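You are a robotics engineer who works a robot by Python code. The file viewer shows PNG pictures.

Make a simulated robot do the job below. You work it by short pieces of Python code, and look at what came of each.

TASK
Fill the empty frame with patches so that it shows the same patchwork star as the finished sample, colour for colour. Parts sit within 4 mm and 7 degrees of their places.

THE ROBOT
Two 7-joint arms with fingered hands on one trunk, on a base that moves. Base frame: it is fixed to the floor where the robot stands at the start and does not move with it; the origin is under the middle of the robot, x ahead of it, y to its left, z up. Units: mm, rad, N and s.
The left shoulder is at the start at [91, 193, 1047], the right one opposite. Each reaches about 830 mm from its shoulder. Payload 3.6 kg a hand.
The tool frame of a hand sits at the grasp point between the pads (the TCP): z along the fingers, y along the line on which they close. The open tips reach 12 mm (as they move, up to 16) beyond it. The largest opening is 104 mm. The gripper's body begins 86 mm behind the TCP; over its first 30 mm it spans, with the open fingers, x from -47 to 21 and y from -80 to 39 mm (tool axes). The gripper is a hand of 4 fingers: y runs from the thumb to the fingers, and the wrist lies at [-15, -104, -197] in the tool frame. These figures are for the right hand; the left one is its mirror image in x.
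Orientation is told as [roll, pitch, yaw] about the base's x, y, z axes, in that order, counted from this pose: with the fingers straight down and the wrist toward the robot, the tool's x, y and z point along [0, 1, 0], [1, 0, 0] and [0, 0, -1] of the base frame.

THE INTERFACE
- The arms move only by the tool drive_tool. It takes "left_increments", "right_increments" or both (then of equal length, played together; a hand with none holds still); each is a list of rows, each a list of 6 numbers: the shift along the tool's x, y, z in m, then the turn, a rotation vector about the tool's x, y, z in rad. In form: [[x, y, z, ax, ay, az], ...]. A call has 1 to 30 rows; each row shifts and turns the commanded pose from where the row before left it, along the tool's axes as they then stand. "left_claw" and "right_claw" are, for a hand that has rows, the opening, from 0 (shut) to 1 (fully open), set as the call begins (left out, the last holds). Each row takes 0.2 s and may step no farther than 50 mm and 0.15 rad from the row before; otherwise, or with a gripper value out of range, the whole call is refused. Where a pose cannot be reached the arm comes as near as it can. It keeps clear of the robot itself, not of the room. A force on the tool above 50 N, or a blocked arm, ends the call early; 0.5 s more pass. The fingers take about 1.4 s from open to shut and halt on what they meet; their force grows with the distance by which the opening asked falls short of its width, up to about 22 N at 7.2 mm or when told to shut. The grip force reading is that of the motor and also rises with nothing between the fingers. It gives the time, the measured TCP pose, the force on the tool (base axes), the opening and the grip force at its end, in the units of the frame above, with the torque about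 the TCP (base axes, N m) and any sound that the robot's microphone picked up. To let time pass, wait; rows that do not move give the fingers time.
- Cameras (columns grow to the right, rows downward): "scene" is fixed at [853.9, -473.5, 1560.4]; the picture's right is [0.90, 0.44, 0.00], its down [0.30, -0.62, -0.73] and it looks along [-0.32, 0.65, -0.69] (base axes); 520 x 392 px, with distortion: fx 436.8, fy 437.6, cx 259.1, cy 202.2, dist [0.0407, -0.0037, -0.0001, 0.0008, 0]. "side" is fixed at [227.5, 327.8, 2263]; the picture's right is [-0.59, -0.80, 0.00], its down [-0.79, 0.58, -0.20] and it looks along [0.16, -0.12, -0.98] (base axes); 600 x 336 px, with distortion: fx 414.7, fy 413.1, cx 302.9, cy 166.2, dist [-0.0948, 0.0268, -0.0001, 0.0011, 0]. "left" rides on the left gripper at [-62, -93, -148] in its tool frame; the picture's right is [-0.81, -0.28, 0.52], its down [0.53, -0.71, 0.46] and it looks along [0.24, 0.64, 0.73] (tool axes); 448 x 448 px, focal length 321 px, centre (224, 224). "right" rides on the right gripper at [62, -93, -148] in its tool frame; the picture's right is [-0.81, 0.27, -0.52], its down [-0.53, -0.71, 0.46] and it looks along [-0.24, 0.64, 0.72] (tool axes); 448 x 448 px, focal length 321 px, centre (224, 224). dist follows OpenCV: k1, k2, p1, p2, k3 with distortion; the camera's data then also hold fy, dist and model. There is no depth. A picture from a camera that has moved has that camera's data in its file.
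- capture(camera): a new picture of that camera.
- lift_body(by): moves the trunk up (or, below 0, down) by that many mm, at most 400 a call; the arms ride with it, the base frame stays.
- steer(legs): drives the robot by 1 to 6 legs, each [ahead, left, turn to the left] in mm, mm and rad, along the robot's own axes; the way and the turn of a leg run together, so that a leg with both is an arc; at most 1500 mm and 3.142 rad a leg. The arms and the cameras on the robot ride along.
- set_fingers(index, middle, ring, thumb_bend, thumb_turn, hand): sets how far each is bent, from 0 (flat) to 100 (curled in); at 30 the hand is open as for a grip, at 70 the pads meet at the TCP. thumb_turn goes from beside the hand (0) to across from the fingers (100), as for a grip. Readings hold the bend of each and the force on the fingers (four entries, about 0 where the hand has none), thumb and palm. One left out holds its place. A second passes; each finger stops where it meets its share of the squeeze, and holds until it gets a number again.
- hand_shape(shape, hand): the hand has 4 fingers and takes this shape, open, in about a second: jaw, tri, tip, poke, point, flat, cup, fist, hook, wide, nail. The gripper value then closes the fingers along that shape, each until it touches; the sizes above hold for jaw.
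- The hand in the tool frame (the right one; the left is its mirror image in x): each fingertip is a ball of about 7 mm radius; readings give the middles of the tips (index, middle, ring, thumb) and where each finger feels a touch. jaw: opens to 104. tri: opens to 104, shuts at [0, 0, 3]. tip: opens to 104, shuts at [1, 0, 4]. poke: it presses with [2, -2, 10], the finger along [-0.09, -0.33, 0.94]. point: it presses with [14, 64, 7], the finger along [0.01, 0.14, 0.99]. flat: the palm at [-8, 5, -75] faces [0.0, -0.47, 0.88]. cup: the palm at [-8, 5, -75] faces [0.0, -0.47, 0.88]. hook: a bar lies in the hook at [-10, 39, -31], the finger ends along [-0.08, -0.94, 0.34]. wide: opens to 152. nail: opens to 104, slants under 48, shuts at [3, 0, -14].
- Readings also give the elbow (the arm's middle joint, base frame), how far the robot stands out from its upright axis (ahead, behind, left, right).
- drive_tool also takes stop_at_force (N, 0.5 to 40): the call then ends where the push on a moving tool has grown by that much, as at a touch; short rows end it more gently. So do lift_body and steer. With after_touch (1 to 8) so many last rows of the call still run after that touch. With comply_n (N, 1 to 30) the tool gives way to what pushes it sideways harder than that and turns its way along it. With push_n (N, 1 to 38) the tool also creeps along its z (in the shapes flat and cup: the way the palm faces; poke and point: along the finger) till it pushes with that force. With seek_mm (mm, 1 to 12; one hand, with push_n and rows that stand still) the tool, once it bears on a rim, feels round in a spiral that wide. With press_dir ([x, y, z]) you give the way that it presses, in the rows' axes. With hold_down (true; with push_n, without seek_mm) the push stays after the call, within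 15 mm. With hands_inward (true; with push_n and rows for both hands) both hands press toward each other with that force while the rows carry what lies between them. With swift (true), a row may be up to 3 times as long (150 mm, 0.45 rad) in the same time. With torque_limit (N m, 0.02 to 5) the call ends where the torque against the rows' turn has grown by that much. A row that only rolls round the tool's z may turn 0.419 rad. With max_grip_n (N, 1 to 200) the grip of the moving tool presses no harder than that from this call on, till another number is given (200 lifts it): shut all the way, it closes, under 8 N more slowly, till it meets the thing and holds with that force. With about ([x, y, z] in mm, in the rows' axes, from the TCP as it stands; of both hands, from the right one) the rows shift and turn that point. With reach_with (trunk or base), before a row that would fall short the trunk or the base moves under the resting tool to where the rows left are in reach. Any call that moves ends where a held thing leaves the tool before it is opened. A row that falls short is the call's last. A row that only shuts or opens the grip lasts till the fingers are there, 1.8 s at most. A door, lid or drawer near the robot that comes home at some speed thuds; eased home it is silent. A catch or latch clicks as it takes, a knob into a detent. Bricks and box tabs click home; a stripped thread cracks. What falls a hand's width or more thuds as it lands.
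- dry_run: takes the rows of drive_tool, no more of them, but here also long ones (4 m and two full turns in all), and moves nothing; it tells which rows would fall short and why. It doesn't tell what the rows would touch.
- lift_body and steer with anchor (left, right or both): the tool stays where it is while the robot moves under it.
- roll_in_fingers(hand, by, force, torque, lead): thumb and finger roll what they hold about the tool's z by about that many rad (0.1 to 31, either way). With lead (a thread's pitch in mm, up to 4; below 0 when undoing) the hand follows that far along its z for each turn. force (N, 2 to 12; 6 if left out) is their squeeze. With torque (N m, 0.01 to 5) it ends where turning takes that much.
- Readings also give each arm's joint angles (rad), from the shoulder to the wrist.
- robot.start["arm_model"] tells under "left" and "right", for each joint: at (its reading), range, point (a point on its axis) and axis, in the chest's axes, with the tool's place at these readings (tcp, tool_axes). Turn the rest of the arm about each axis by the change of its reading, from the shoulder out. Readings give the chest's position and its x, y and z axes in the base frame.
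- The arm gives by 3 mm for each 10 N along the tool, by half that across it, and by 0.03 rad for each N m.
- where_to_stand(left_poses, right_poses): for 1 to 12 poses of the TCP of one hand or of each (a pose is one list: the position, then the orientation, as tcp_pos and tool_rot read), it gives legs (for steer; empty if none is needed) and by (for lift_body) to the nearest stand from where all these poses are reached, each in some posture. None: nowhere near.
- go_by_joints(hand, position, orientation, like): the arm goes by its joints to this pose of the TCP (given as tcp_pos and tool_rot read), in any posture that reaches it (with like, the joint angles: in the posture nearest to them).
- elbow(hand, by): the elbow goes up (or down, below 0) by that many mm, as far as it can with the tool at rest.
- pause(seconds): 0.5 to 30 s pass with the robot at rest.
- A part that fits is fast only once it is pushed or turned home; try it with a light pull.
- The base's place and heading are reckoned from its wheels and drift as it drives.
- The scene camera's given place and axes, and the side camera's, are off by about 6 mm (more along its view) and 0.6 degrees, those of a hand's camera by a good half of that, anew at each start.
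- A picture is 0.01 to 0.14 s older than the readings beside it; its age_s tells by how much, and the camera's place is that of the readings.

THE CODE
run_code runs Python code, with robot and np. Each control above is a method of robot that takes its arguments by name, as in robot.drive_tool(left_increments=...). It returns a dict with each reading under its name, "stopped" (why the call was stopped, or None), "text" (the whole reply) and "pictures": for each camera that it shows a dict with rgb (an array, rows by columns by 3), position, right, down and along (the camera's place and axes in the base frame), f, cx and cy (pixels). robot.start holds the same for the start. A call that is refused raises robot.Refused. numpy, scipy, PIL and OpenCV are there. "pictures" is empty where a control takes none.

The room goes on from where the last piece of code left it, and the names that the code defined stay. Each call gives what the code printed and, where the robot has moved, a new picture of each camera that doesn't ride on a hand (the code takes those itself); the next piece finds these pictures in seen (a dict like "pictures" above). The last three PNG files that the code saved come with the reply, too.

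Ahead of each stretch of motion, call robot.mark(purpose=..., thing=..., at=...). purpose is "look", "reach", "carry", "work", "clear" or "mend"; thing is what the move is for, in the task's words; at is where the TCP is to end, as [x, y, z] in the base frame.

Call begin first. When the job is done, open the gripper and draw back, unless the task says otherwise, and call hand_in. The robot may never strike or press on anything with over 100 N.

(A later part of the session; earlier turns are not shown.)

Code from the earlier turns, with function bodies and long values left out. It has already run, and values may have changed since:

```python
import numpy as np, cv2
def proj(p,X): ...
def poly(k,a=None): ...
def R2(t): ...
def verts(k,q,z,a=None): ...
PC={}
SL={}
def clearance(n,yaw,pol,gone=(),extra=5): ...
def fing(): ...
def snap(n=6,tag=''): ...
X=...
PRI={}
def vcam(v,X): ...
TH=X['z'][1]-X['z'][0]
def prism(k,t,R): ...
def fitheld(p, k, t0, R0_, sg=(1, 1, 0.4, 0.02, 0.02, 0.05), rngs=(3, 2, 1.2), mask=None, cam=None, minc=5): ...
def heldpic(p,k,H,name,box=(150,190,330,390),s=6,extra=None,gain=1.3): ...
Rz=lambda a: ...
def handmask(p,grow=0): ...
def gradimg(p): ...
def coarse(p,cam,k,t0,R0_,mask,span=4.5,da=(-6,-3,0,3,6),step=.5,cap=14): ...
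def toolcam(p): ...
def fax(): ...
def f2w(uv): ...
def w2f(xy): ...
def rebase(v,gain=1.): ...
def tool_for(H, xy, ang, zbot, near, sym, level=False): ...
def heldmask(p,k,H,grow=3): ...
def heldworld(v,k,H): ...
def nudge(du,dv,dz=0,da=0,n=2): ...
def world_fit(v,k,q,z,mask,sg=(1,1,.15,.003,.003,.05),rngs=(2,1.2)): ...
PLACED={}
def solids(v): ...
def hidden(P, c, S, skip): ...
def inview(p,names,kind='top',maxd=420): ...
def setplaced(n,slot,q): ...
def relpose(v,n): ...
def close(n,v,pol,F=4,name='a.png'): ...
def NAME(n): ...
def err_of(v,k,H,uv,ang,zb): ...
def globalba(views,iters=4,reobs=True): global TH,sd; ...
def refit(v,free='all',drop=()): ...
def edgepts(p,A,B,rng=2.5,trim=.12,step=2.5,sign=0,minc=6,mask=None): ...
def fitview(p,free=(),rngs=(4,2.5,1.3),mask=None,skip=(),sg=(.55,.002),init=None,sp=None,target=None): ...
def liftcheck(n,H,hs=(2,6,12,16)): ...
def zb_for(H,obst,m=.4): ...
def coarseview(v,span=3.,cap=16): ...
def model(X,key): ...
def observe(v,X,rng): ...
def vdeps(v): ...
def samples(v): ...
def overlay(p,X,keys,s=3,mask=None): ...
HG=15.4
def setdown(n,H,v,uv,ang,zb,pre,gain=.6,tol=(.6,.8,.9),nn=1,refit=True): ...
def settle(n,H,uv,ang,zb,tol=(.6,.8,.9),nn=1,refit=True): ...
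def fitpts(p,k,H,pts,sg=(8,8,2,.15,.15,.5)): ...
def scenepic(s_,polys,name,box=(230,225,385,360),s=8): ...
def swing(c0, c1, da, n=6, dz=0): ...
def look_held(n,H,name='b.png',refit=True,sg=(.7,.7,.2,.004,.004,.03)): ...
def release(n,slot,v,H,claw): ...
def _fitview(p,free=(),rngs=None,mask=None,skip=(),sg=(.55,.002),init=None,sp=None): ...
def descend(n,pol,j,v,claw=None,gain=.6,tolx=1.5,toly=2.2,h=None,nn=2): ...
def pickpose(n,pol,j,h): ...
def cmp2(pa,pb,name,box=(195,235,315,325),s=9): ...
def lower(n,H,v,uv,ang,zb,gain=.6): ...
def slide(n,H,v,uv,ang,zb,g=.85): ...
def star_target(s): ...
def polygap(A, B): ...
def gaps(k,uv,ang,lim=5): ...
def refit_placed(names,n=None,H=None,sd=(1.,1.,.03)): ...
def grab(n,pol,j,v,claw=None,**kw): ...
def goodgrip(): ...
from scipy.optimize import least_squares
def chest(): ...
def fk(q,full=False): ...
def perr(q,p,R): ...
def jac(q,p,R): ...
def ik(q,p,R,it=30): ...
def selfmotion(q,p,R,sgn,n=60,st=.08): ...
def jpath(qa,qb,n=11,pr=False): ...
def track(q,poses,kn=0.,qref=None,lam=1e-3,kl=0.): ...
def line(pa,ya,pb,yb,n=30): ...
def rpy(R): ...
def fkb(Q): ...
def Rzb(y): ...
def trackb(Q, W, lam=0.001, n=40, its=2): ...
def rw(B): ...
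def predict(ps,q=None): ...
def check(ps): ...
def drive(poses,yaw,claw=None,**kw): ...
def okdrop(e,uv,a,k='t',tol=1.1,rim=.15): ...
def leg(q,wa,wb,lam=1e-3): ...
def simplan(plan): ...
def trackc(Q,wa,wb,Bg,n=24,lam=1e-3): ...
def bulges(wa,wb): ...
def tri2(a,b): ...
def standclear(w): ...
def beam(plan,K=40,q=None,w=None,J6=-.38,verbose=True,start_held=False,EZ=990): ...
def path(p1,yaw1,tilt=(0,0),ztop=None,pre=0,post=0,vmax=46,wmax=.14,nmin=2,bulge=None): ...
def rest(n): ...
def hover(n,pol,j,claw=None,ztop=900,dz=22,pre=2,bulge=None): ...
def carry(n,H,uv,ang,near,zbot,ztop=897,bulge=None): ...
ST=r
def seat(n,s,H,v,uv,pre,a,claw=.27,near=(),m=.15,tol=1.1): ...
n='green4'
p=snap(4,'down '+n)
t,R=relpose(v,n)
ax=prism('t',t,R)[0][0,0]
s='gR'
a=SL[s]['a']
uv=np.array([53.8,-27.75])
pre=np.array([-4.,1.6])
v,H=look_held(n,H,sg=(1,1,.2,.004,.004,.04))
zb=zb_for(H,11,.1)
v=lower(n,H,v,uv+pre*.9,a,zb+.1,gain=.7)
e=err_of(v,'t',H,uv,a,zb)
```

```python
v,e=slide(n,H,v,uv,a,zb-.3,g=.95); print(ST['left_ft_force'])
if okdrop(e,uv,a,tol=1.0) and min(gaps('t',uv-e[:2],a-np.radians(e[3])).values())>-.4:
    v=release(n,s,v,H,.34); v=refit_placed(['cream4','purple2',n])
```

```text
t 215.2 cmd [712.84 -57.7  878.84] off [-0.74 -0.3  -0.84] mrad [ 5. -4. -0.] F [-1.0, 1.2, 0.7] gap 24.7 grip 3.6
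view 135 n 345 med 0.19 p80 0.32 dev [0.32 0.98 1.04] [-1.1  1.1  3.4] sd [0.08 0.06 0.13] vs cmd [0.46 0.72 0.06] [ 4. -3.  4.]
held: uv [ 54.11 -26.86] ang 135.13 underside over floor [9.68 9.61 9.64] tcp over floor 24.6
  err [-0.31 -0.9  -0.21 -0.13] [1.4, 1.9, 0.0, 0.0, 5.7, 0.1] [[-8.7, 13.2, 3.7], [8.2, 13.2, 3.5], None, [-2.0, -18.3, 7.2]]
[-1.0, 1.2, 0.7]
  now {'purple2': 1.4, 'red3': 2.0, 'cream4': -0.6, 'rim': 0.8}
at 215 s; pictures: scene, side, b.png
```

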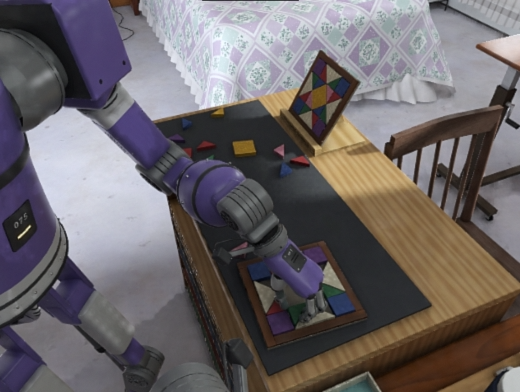

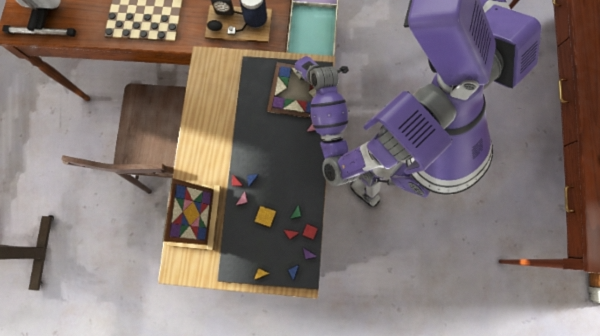

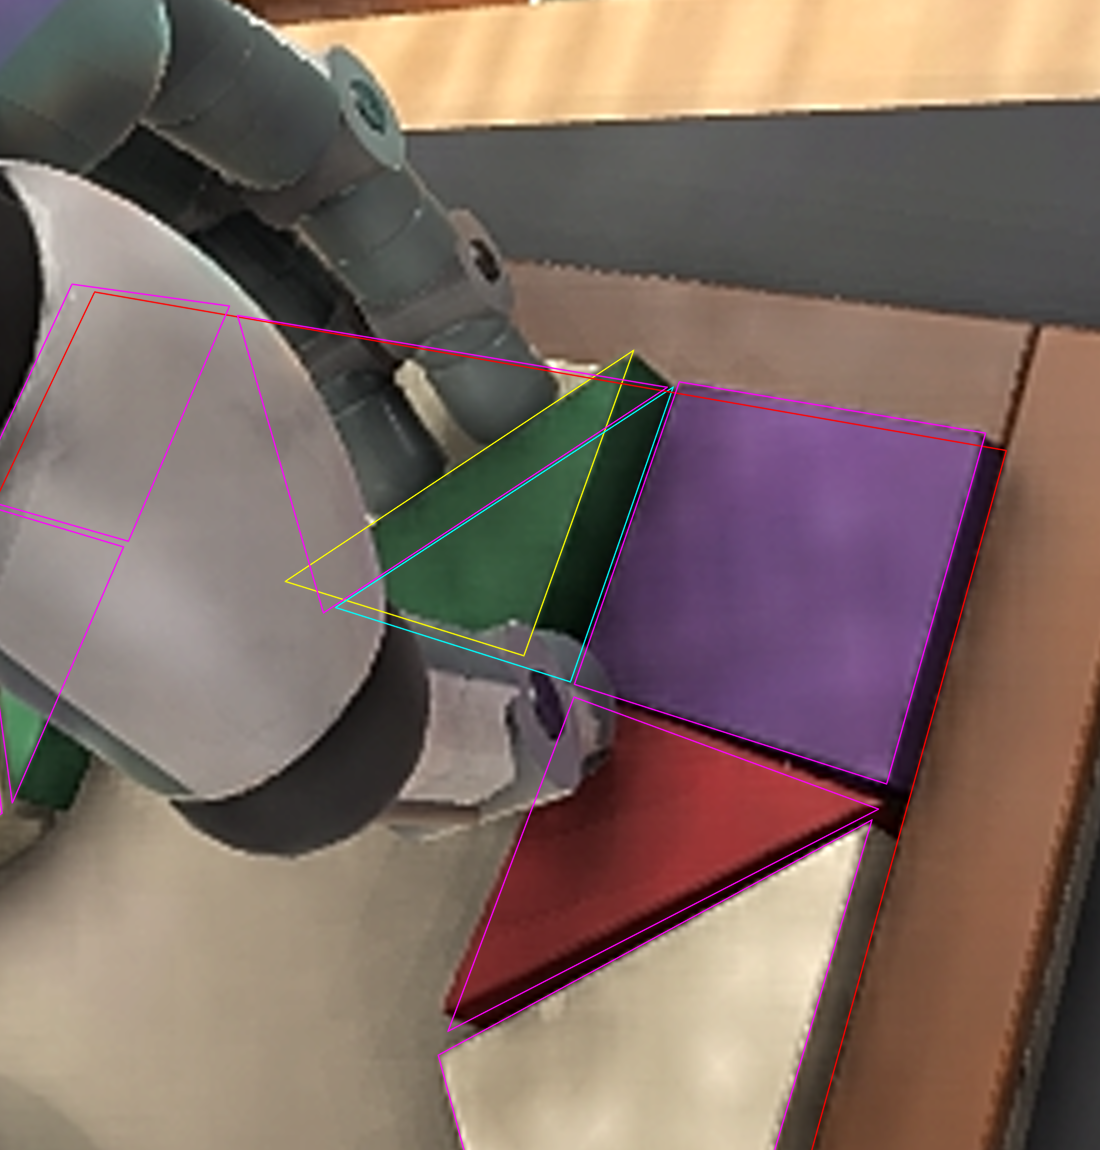

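```python
nudge(-.2,-.6,.7,0,n=2)
v,H=look_held(n,H,refit=True); e=err_of(v,'t',H,uv,a,zb); print(e); fing()
v=refit_placed(['cream4','red3'],n,H,sd=(1.5,1.5,.05)); okdrop(err_of(v,'t',H,uv,a,zb),uv,a)
```

```text
t 215.6 cmd [712.27 -57.97 879.54] off [-0.17 -0.23 -1.44] mrad [ 5. -2. -0.] F [-0.7, 0.3, 0.4] gap 24.7 grip 3.5
view 136 n 344 med 0.2 p80 0.34 dev [0.3  0.88 1.02] [-1.3  1.2  3. ] sd [0.08 0.06 0.14] vs cmd [ 1.    0.71 -0.56] [ 3. -1.  3.]
held n [(0, 0, 25), (1, 0, 25), (0, 1, 9)] med 0.22 shift [-0.52 -0.02 -0.04] deg [ 0.17 -0.2   0.24] sd [0.16 0.21 0.2 ] [0.22 0.22 0.36]
held: uv [ 54.62 -27.54] ang 134.86 underside over floor [9.88 9.78 9.61] tcp over floor 24.68
[-0.83 -0.23 -0.02  0.14]
[[-8.9, 17.9, 2.9], [7.8, 17.7, 3.5], [25.3, -5.5, -62.1], [0.4, -20.6, 3.2]] [1.5, 1.9, 0.1, 0.0, 3.9, 0.0] [0.429, 0.398, -0.433, 2.049, 0.194, -1.384, 0.403] [('left_touch', [[-8.6, 12.4, 3.3], [7.4, 13.4, 4.6], None, [-0.5, -16.1, 5.1]])]
coarse 8.9 [3. 1.] 0.0
coarse 21.2 [1.5 0. ] 0.0
view 137 n 348 med 0.19 p80 0.32 dev [0.3  0.88 1.04] [-1.4  1.2  3. ] sd [0.08 0.06 0.14] vs cmd [ 1.    0.7  -0.54] [ 3. -1.  3.]
cream4 [65.89 -0.87] 0.2 [1.5  1.5  0.05]
red3 [ 26.68 -53.29] -4.5 [0.99 1.17 0.02]
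  now {'purple2': 0.7, 'red3': 1.5, 'cream4': -0.6, 'rim': 0.3}
at 216 s; pictures: scene, side, b.png
```

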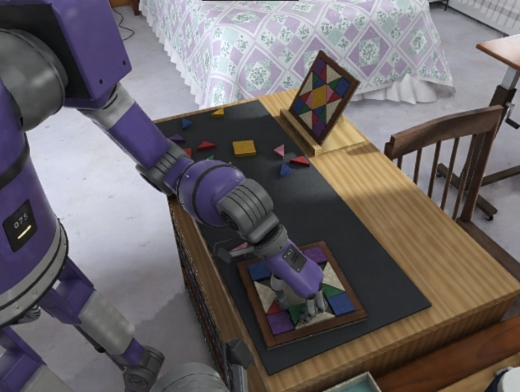

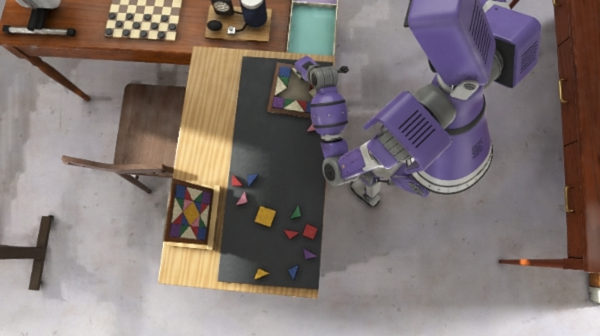

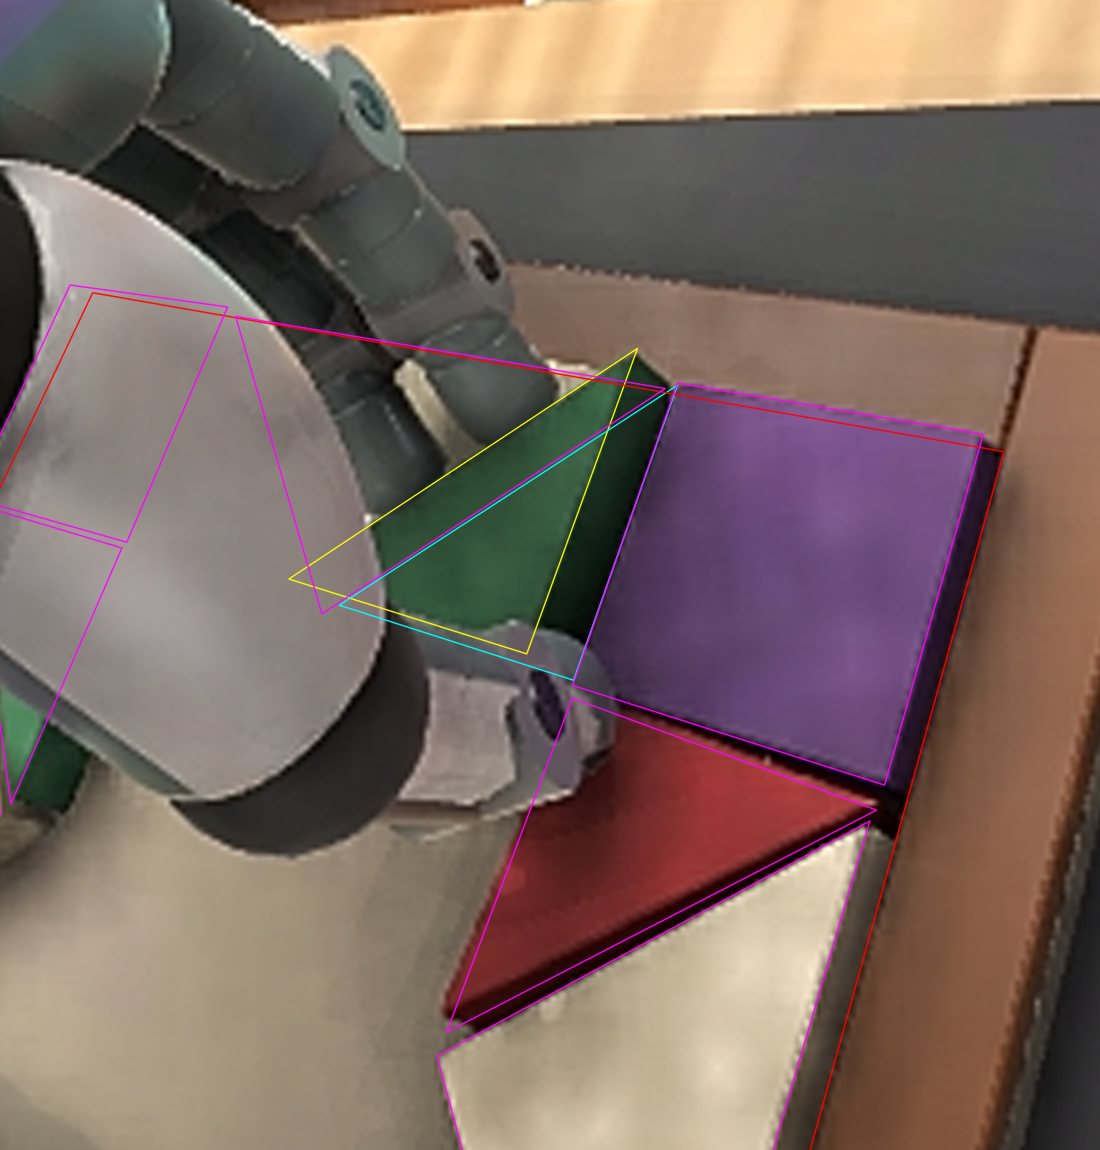

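```python
X['q_red3'][:]=np.r_[f2w(np.array([26.63,-53.9]))[:2],X['fr'][2]+SL['rB']['a']+np.radians(-1.8)]; PRI['q_red3'][0][:]=X['q_red3']
v=release(n,s,v,H,.32); fing(); v=refit_placed(['cream4','red3','cream1',n],sd=(1.5,1.5,.05))
```

```text
t 216.6 cmd [712.27 -57.97 879.54] off [-0.27 -0.03 -1.54] mrad [ 5. -4. -0.] F [-0.5, 0.0, -0.5] gap 31.6 grip 0.1
coarse 15.5 [0.5 1. ] 1.5
view 138 n 350 med 0.19 p80 0.32 dev [0.34 0.85 1.03] [-1.4  1.2  3.1] sd [0.08 0.06 0.13] vs cmd [ 0.95  0.91 -0.64] [ 3. -3.  4.]
PLACED green4 gR [ 54.63 -27.52] off [ 1.3  -0.86] -0.1 [1.5  1.5  0.05] [0.0, 0.0, 0.0, 0.0, 0.1, 0.1]
[[-8.4, 21.5, 4.0], [8.1, 22.0, 4.5], [25.3, -5.5, -62.1], [0.2, -25.2, 2.8]] [0.0, 0.0, 0.0, 0.0, 0.1, 0.1] [0.429, 0.398, -0.433, 2.049, 0.192, -1.382, 0.403] []
coarse 13.2 [ 1.5 -0.5] 0.0
coarse 17.0 [ 0.5 -2. ] -1.5
coarse 18.2 [ 0.  -0.5] 0.0
coarse 15.4 [1. 1.] 1.5
view 139 n 350 med 0.18 p80 0.33 dev [0.35 0.86 1.03] [-1.4  1.6  3. ] sd [0.09 0.06 0.16] vs cmd [ 0.21  0.19 -0.13] [ 1. -0.  1.]
cream4 [66.48 -0.86] 1.2 [1.27 1.27 0.04]
red3 [ 26.63 -53.94] -2.3 [1.06 1.16 0.03]
cream1 [ -1.25 -66.02] -0.5 [0.14 0.14 0.  ]
green4 [ 54.63 -27.52] -0.1 [1.5  1.5  0.05]
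at 217 s; pictures: scene, side, c.png
```

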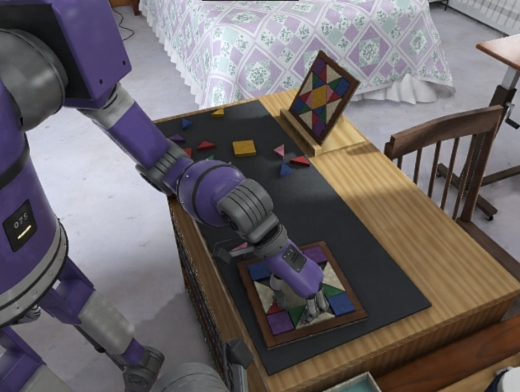

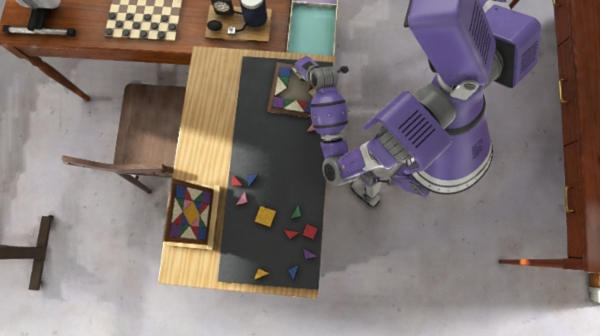

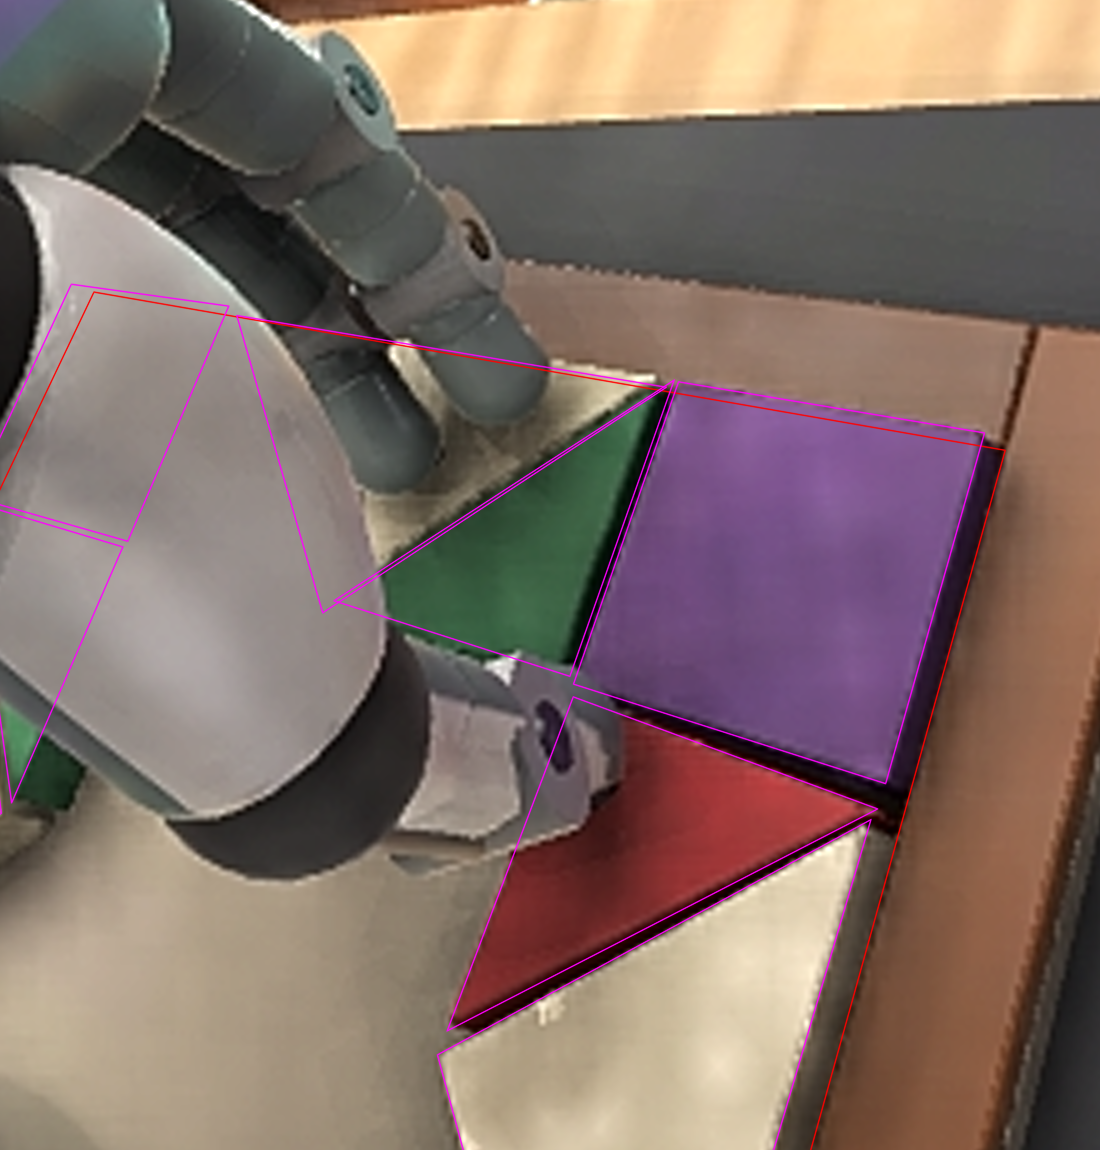

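```python
from scipy.ndimage import map_coordinates
def topobs(p,c,V,mask,rng=3.,step=2.,trim=.1):
    # where the top face's own colour ends, along each edge of the polygon V (world, 3D)
    im=p['rgb'].astype(float); P=proj(c,V); cen=P.mean(0); obs=[]; Hh,Ww=im.shape[:2]; d_=np.arange(-rng-3,rng+.01,.25)
    for e in range(len(V)):
        A,B=V[e],V[(e+1)%len(V)]; a,b=P[e],P[(e+1)%len(V)]; L=np.linalg.norm(b-a); t=(b-a)/L; nn=np.array([-t[1],t[0]])
        if (a-cen)@nn<0: nn=-nn
        m=max(3,int(L/step)); lo=max(trim,7/L)
        for s in np.linspace(lo,1-lo,m):
            u=proj(c,A+(B-A)*s); pts=u+d_[:,None]*nn
            if pts.min()<2 or pts[:,0].max()>Ww-3 or pts[:,1].max()>Hh-3: continue
            ii=np.round(pts).astype(int)
            if mask is not None and mask[ii[:,1],ii[:,0]].any(): continue
            pr=np.mean([np.stack([map_coordinates(im[...,k],(pts+o*t)[:,::-1].T,order=1) for k in range(3)],1) for o in(-.7,0,.7)],0)
            ref=pr[:8].mean(0); nr=np.linalg.norm(ref); dev=np.linalg.norm(pr-ref*np.clip(pr@ref/nr**2,1,1.25)[:,None],axis=1)/nr
            if dev[:10].max()>.12: continue
            k0=np.argmax(dev>.2)
            if dev[k0]<=.2: continue
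            top=dev[k0:k0+7].max(); th=max(top/2,.13); k=k0-4+np.argmax(dev[max(k0-4,0):]>th)
            if k<1 or top<.27: continue
            x=d_[k-1]+.25*(th-dev[k-1])/(dev[k]-dev[k-1]+1e-9); obs.append((e,s,u+x*nn,nn,ref))
    return obs
def fittop(p,c,m,mask,sd=(1.2,1.2,.04),key=None,z=None,upd=True,rngs=(3,2),inset=.25):
    key=key or 'q_'+m; k=PC[m]['k']; q0=X[key].copy(); q=q0.copy(); z=X['z'][2]+TH if z is None else z
    VV=lambda q:np.c_[verts(k,q,0)[:,:2],np.full(len(poly(k)),z)]
    for rng in rngs:
        obs=topobs(p,c,VV(q),mask,rng)
        if len(obs)<8: return None
        col=np.median([o[4]/np.linalg.norm(o[4]) for o in obs],0); obs=[o for o in obs if np.linalg.norm(o[4]/np.linalg.norm(o[4])-col)<.16]
        if len(obs)<8: return None
        E=np.array([o[0] for o in obs]); S_=np.array([o[1] for o in obs]); U=np.array([o[2] for o in obs]); N=np.array([o[3] for o in obs]); wt=np.sqrt(np.minimum(1,10/np.bincount(E)[E]))
        def f(x):
            V=VV(x[:3]); r=((proj(c,V[E]+(V[(E+1)%len(V)]-V[E])*S_[:,None])-U)*N).sum(1)-x[3]; cc=.5
            return np.r_[wt*np.sign(r)*cc*np.sqrt(np.log1p((r/cc)**2))/.5,(x[:3]-q0)/sd,(x[3]-inset)/.25]
        s=least_squares(f,np.r_[q,inset]); q=s.x[:3]
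    sdv=np.sqrt(np.diag(np.linalg.inv(s.jac.T@s.jac)))
    if upd: X[key][:]=q; PRI[key][0][:]=q
    return q,sdv,np.bincount(E,minlength=len(poly(k))),s.x[3],np.median(np.abs(s.fun[:-4]/wt))*.5
def survey(v,n=None,H=None,names=None,upd=True,name='c.png',box=(130,150,400,420),s=4,p=None):
    p=snap(6,'survey') if p is None else p; mask=handmask(p) if n is None else heldmask(p,PC[n]['k'],H); c=vcam(v,X)
    for m in names or PLACED:
        o=w2f(X['q_'+m]); r=fittop(p,c,m,mask,upd=upd)
        if r is None: continue
        q,sd,cnt,ins,med=r; print('%-8s %-4s'%(m,PLACED[m]),w2f(q),'moved',w2f(q)-o,'off',w2f(q)-SL[PLACED[m]]['uv'],'ang %.1f'%((np.degrees(q[2]-X['fr'][2]-SL[PLACED[m]]['a'])+45)%90-45),'sd',sd[:2],cnt,'inset %.2f med %.2f'%(ins,med))
    heldpic(p,'t',None,name,box=box,s=s,gain=1.4,extra=[(c,model(X,('in',)),(255,0,0))]+[(c,model(X,('ptop',m)),(255,0,255)) for m in PLACED])
survey(v,upd=False)
```

```text
purple2  sBR  [ 60.69 -60.42] moved [ 0.13 -0.01] off [ 0.69 -0.42] ang 0.2 sd [0.08 0.08] [29 36  4 31] inset 0.12 med 0.11
purple1  sTL  [-60.51  60.03] moved [ 0.06 -0.04] off [-0.51  0.03] ang 0.3 sd [0.1 0.1] [30 18 31 12] inset 0.30 med 0.04
cream2   cT   [-0.27 66.87] moved [-0.19  0.34] off [-0.27  0.2 ] ang 0.8 sd [0.24 0.63] [ 0 38 30] inset 0.21 med 0.04
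cream3   cL   [-67.52   0.65] moved [-0.24  0.06] off [-0.85  0.65] ang 0.0 sd [0.18 0.27] [16  0  8] inset 0.26 med 0.04
cream1   cB   [ -1.4  -65.98] moved [-0.15  0.04] off [-1.4   0.68] ang -0.6 sd [0.09 0.08] [37 64 49] inset 0.16 med 0.08
red2     rL   [-53.63 -26.86] moved [ 0.06 -0.2 ] off [-0.3  -0.19] ang 1.3 sd [0.37 0.38] [14  7  0] inset 0.26 med 0.04
red3     rB   [ 26.94 -53.76] moved [0.31 0.18] off [ 0.27 -0.43] ang -2.2 sd [0.06 0.14] [15 48 26] inset 0.30 med 0.07
green1   gL   [-54.03  26.65] moved [ 0.29 -0.69] off [-0.69 -0.02] ang 0.0 sd [0.09 0.13] [28 21 22] inset 0.33 med 0.04
cream4   cR   [67.03 -0.03] moved [0.55 0.82] off [ 0.36 -0.03] ang 0.7 sd [0.28 0.53] [29  5  0] inset 0.30 med 0.15
green4   gR   [ 53.43 -25.84] moved [-1.2   1.69] off [0.09 0.83] ang 0.2 sd [0.23 0.46] [31 28  0] inset 0.40 med 0.15
at 217 s; pictures: c.png
```

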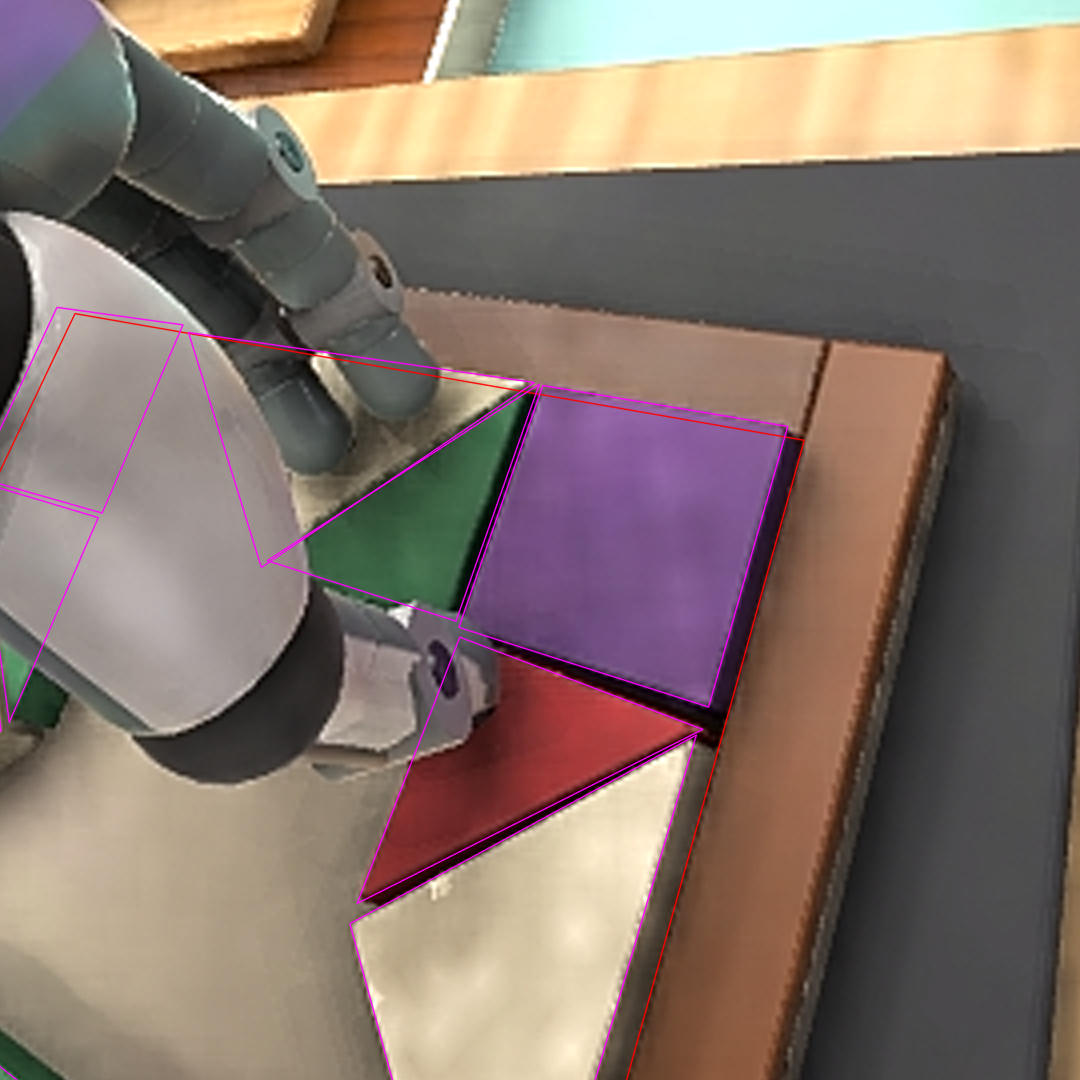

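```python
import io,contextlib
with contextlib.redirect_stdout(io.StringIO()): survey(v)
n='green2'; print(clearance(n,pickpose(n,1,0,HG)[1],1,gone=tuple(PLACED)))
v=hover(n,1,0,claw=.36)
```

```text
(np.float64(15.8), 'redS')
cost 20.8 ['green2', 'red4', 'red1']
bulge [81.09 93.98  0.   -0.6 ] rows 22
predicted [-0.78  0.25  1.03  2.1   1.24 -0.92 -0.49] margin 0.37 max j6 -0.92 max step 0.09
t 221.5 cmd [337.09 267.12 885.62] off [1.91 1.78 0.48] mrad [-2. -2. -6.] F [0.3, -0.3, 0.7] gap 37.4 grip 0.0
coarse 11.9 [-0.5 -1. ] 0.0
held n [(0, 0, 25), (1, 0, 24), (0, 1, 31)] med 0.06 shift [-0.21  0.28  0.  ] deg [-0.    0.    0.08] sd [0.1  0.08 0.01] [0.06 0.06 0.22]
far view 140 vs cmd [1.55 0.96 1.01] [-2. -3. -6.]
green2 [339.07 267.22  -2.75] in tool [-0.88  0.04 27.43] [-0.782, 0.262, 1.035, 2.1, 1.248, -0.923, -0.492] [40.5, 34.7, 1117.0]
at 221 s; pictures: scene, side, c.png, a.png
```

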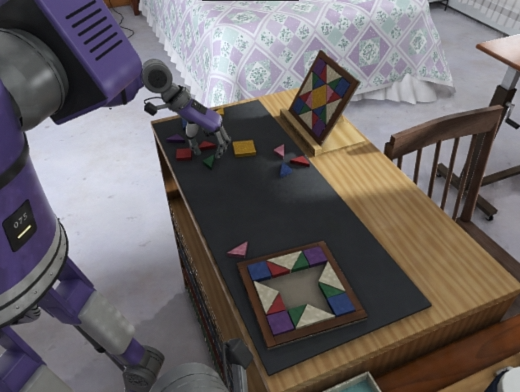

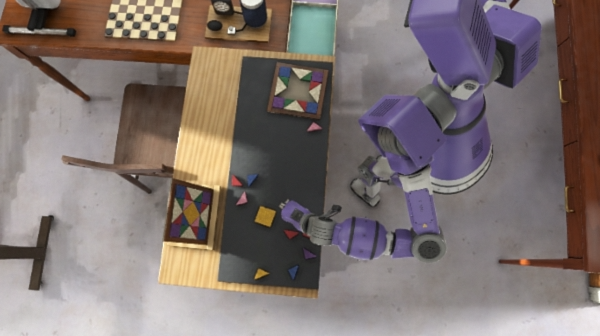

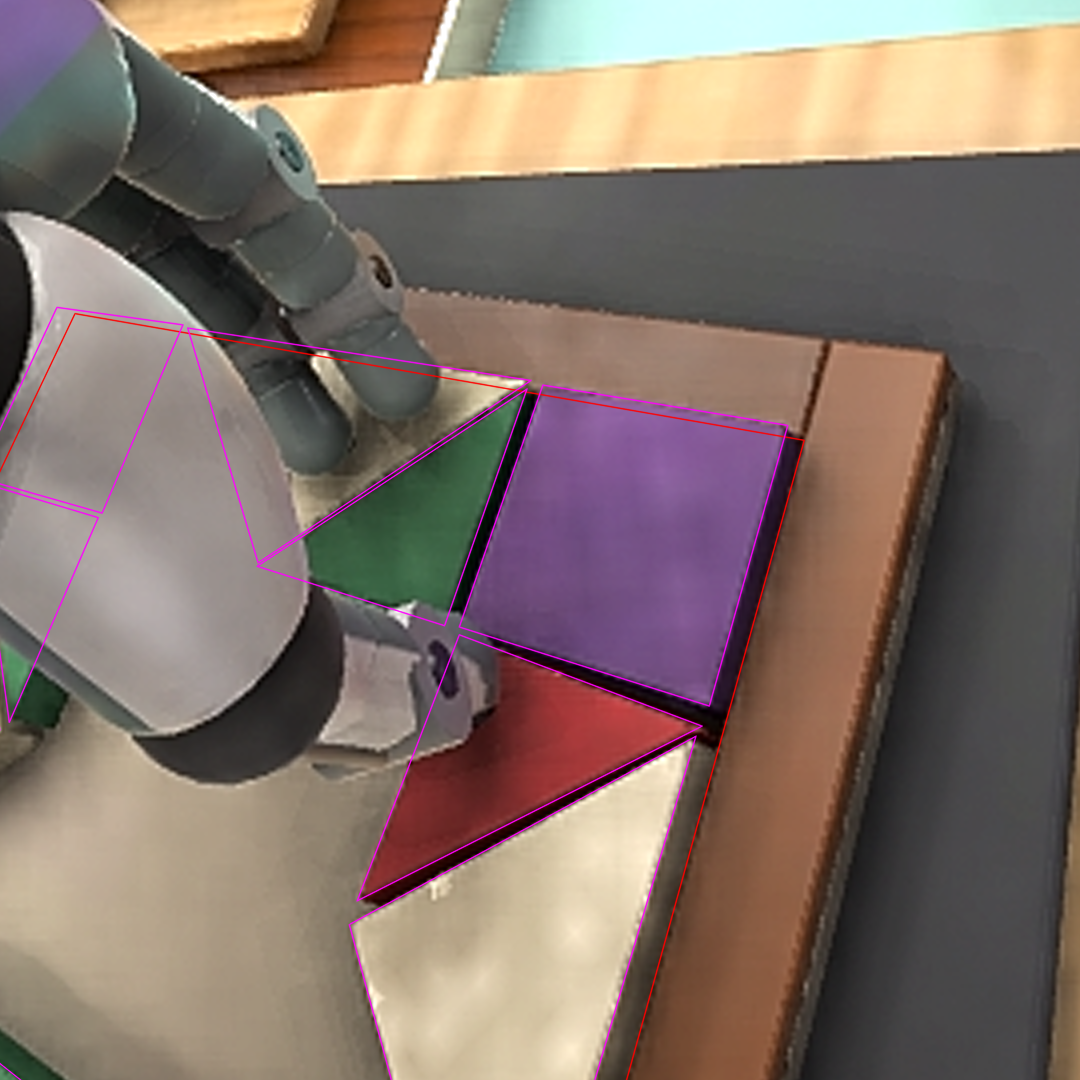

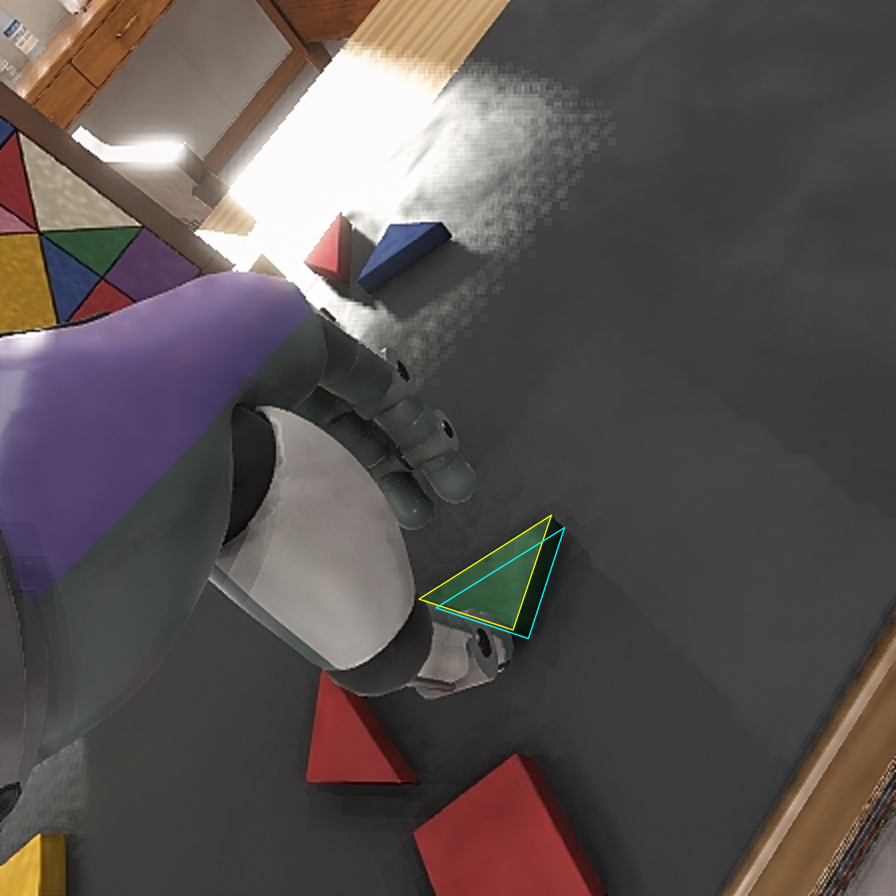

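```python
v,H=grab(n,1,0,v,gain=.7,tolx=.95); print(goodgrip(),prism('t',*H)[0][0])
```

```text
t 223.0 cmd [336.38 266.4  863.92] off [-1.18  1.4  -1.02] mrad [-2. -1. -0.] F [0.4, 0.1, 0.4] gap 37.4 grip 0.2
coarse 12.5 [-0.5  0.5] 0.0
held n [(0, 0, 27), (1, 0, 26), (0, 1, 28)] med 0.07 shift [ 0.   -0.14 -0.  ] deg [ 0.   -0.   -0.16] sd [0.1  0.08 0.01] [0.06 0.06 0.24]
far view 141 vs cmd [-0.3   1.26 -0.86] [-2. -1.  0.]
  patch in tool [-0.97  2.28  3.86] err [-1.52 -0.52 -0.55] [0.0, 0.0, 0.0, 0.0, 0.0, 0.0]
t 223.5 cmd [336.43 265.19 864.25] off [-0.33  1.61 -1.75] mrad [-1. -0. -0.] F [0.2, -0.1, -0.6] gap 37.4 grip 0.1
coarse 12.1 [ 0.5 -1. ] 0.0
held n [(0, 0, 27), (1, 0, 25), (0, 1, 27)] med 0.1 shift [-0.73  0.52 -0.  ] deg [0.   0.   0.08] sd [0.1  0.08 0.01] [0.06 0.06 0.25]
far view 142 vs cmd [ 0.2   1.05 -1.26] [-2. -0. -0.]
  patch in tool [0.18 1.9  3.78] err [-0.4  -0.9  -0.63] [0.0, 0.0, 0.0, 0.0, 0.0, 0.0]
t 224.6 cmd [336.57 265.93 863.37] off [-0.47  0.87 -0.77] mrad [ 1. -0. -0.] F [0.1, -0.3, 0.5] gap 26.1 grip 4.0
[[-7.8, 19.6, 2.7], [9.0, 17.9, 2.4], [25.6, -7.1, -57.1], [0.3, -20.3, 2.8]] [1.4, 1.8, 0.0, 0.0, 3.2, 0.0] [-0.756, 0.246, 0.984, 2.056, 1.22, -0.887, -0.525] [('left_touch', [[-9.4, 14.1, 3.1], [8.5, 12.7, 2.7], None, [-0.8, -14.1, 3.4]])]
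far view 143 vs cmd [ 0.05  0.36 -0.29] [-1.  0. -0.]
coarse 9.8 [0.5 2. ] 0.0
held n [(0, 0, 25), (1, 0, 24), (0, 1, 10)] med 0.11 shift [-0.14 -0.31  0.02] deg [-0.05  0.05 -1.72] sd [0.14 0.18 0.15] [0.17 0.17 0.33]
in hand [0.55 3.59 3.89]
True [ -0.38 -14.39   3.92]
at 225 s; pictures: scene, side, a.png
```

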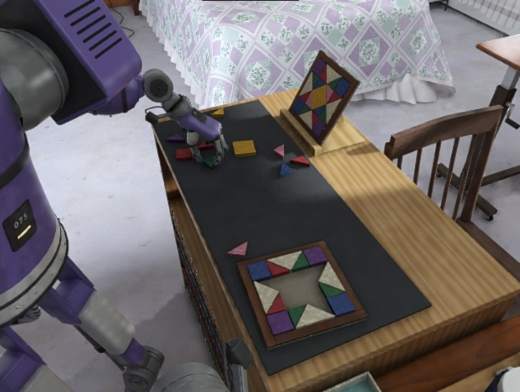

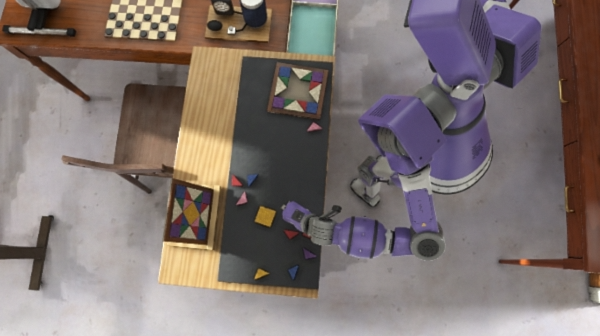

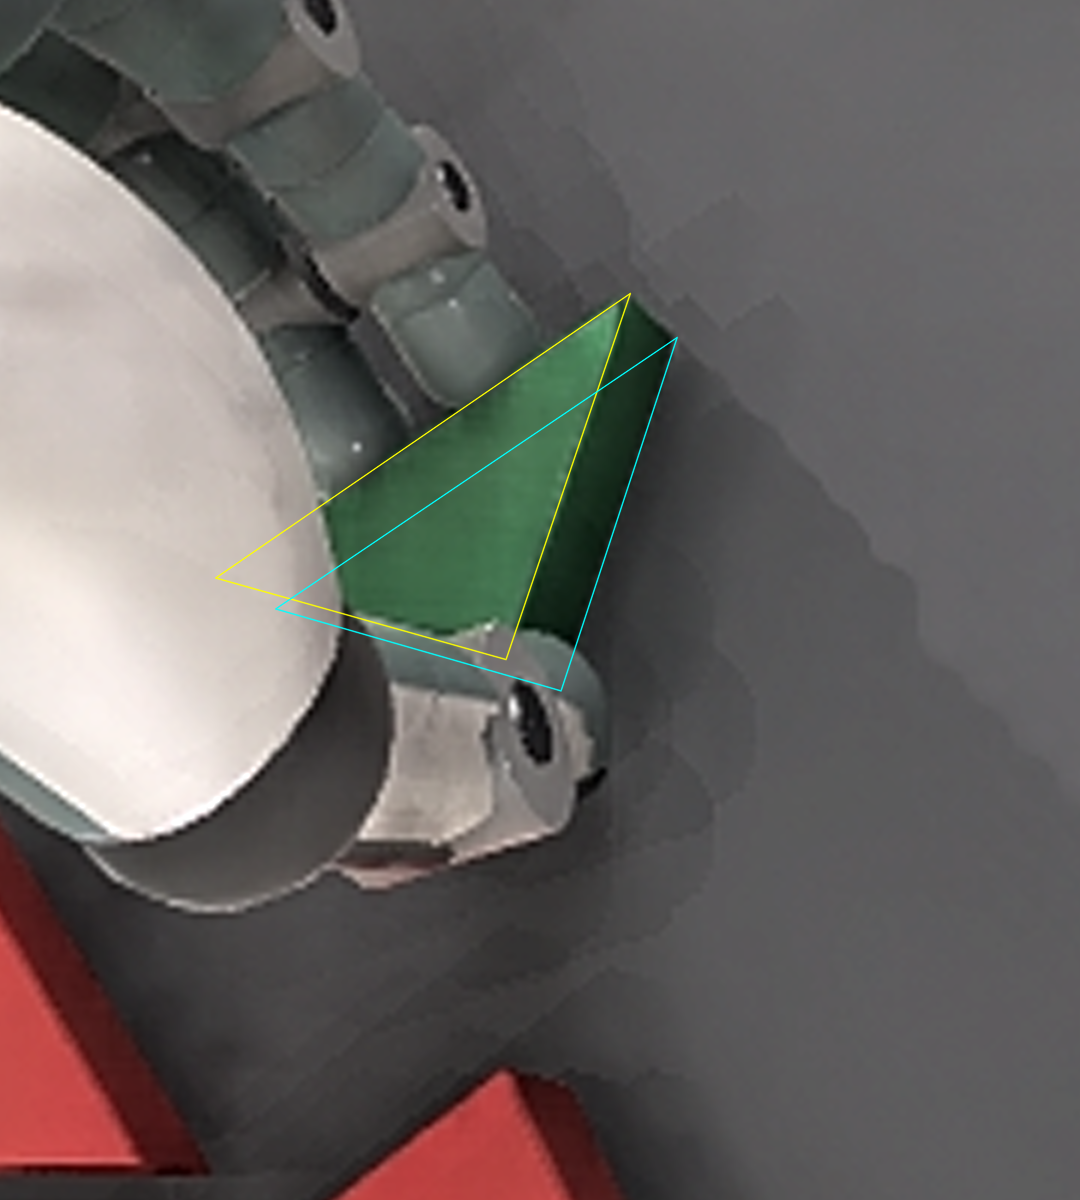

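```python
def gapsf(k,uv,ang):
    A=verts(k,np.r_[f2w(np.array(uv))[:2],X['fr'][2]+ang],0)[:,:2]
    o={m:polygap(A,verts(PC[m]['k'],X['q_'+m],0)[:,:2]) for m in PLACED if np.linalg.norm(X['q_'+m][:2]-A.mean(0))<75}
    o['rim']=80.4-np.abs(np.array([w2f(p) for p in A])).max(); return o
def besttarget(s,gmin=.25,rim=.8):
    m=SL[s]['uv']; want,_=star_target(s); best=None
    for du in np.arange(-2,2.01,.2):
        for dv in np.arange(-2,2.01,.2):
            g=gapsf('t',m+[du,dv],SL[s]['a']); r=g.pop('rim'); c=np.linalg.norm(m+[du,dv]-want)+5*max(0,gmin-min(g.values()))+5*max(0,rim-r)
            if best is None or c<best[0]: best=(c,m+[du,dv])
    return best[1]
s='gB'; a=SL[s]['a']; uv=besttarget(s); pre=star_target(s)[1]*1.15; print(SL[s]['uv'],uv,gaps('t',uv,a),gaps('t',uv+pre,a))
carry(n,H,uv+pre,a,-91,X['z'][2]+15)
v,H=look_held(n,H,sg=(1,1,.2,.004,.004,.04)); print(H[0], err_of(v,'t',H,uv+pre,a,15),prism('t',*H)[0][0])
survey(v,n,H)
```

```text
[-26.67 -53.33] [-27.67 -52.73] {'blueS1': 0.3, 'cream1': 0.3, 'red2': 0.7, 'red3': 3.0, 'rim': 2.2} {'blueS1': 1.7, 'cream1': 2.0, 'red2': 1.6, 'red3': 4.7, 'rim': 6.0}
cost 14.3 ['green2', 'red4', 'red1']
bulge [0.  0.  0.  0.3] rows 27
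predicted [ 0.64  0.72 -0.45  1.75  1.42 -1.54 -1.25] margin 0.19 max j6 -0.89 max step 0.08
t 230.4 cmd [643.86 -11.07 884.18] off [-1.76  1.07 -0.38] mrad [1. 4. 1.] F [-0.8, 0.8, 0.1] gap 24.1 grip 3.6
[[-9.6, 18.8, 3.9], [8.9, 17.6, 4.1], [25.1, -6.3, -62.4], [0.3, -20.3, 2.8]] [1.4, 1.4, 0.0, 0.0, 2.8, 0.0] [0.637, 0.733, -0.457, 1.758, 1.429, -1.536, -1.244] [('left_touch', [[-9.9, 14.3, 3.8], [8.7, 12.6, 4.3], None, [-0.9, -14.4, 3.4]])]
view 144 n 298 med 0.23 p80 0.47 dev [-0.1  -0.66  0.22] [-0.2 -1.4  5.1] sd [0.07 0.12 0.18] vs cmd [-1.97 -0.66 -0.64] [0. 3. 8.]
held n [(0, 0, 25), (1, 0, 24), (0, 1, 8)] med 0.22 shift [-0.62 -0.41  0.06] deg [-0.14  0.17 -0.27] sd [0.16 0.21 0.2 ] [0.22 0.22 0.36]
held: uv [-27.89 -50.93] ang 45.7 underside over floor [14.23 14.28 14.41] tcp over floor 29.24
[-0.07  3.18  3.95] [ 1.62  1.99  0.69 -0.7 ] [ -1.08 -14.8    4.02]
blueS1   sBL  [-60.51 -60.54] moved [-0.34 -0.15] off [-0.51 -0.54] ang -0.2 sd [0.09 0.09] [35 30  0 30] inset 0.37 med 0.12
blueS2   sTR  [60.41 59.19] moved [ 0.28 -0.33] off [ 0.41 -0.81] ang 0.9 sd [0.1 0.1] [33 17 30 16] inset 0.36 med 0.08
cream2   cT   [ 0.28 66.58] moved [ 0.54 -0.29] off [ 0.28 -0.09] ang 0.8 sd [0.23 0.18] [23  0 13] inset 0.24 med 0.06
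cream3   cL   [-67.37   0.18] moved [ 0.15 -0.46] off [-0.7   0.18] ang 0.0 sd [0.08 0.08] [43 69 48] inset 0.16 med 0.08
green3   gT   [27.71 52.82] moved [0.48 0.1 ] off [ 1.05 -0.52] ang 1.4 sd [0.13 0.08] [32 30 21] inset 0.30 med 0.05
red2     rL   [-53.43 -27.22] moved [ 0.2  -0.36] off [-0.1  -0.55] ang 1.7 sd [0.14 0.07] [17 47 27] inset 0.43 med 0.10
green1   gL   [-54.24  26.87] moved [-0.21  0.22] off [-0.91  0.2 ] ang 0.0 sd [0.18 0.38] [ 0 40 37] inset 0.27 med 0.06
cream4   cR   [67.35  0.31] moved [0.32 0.35] off [0.68 0.31] ang -0.2 sd [0.63 0.24] [ 0 31 30] inset 0.19 med 0.06
at 230 s; pictures: scene, side, b.png, c.png
```

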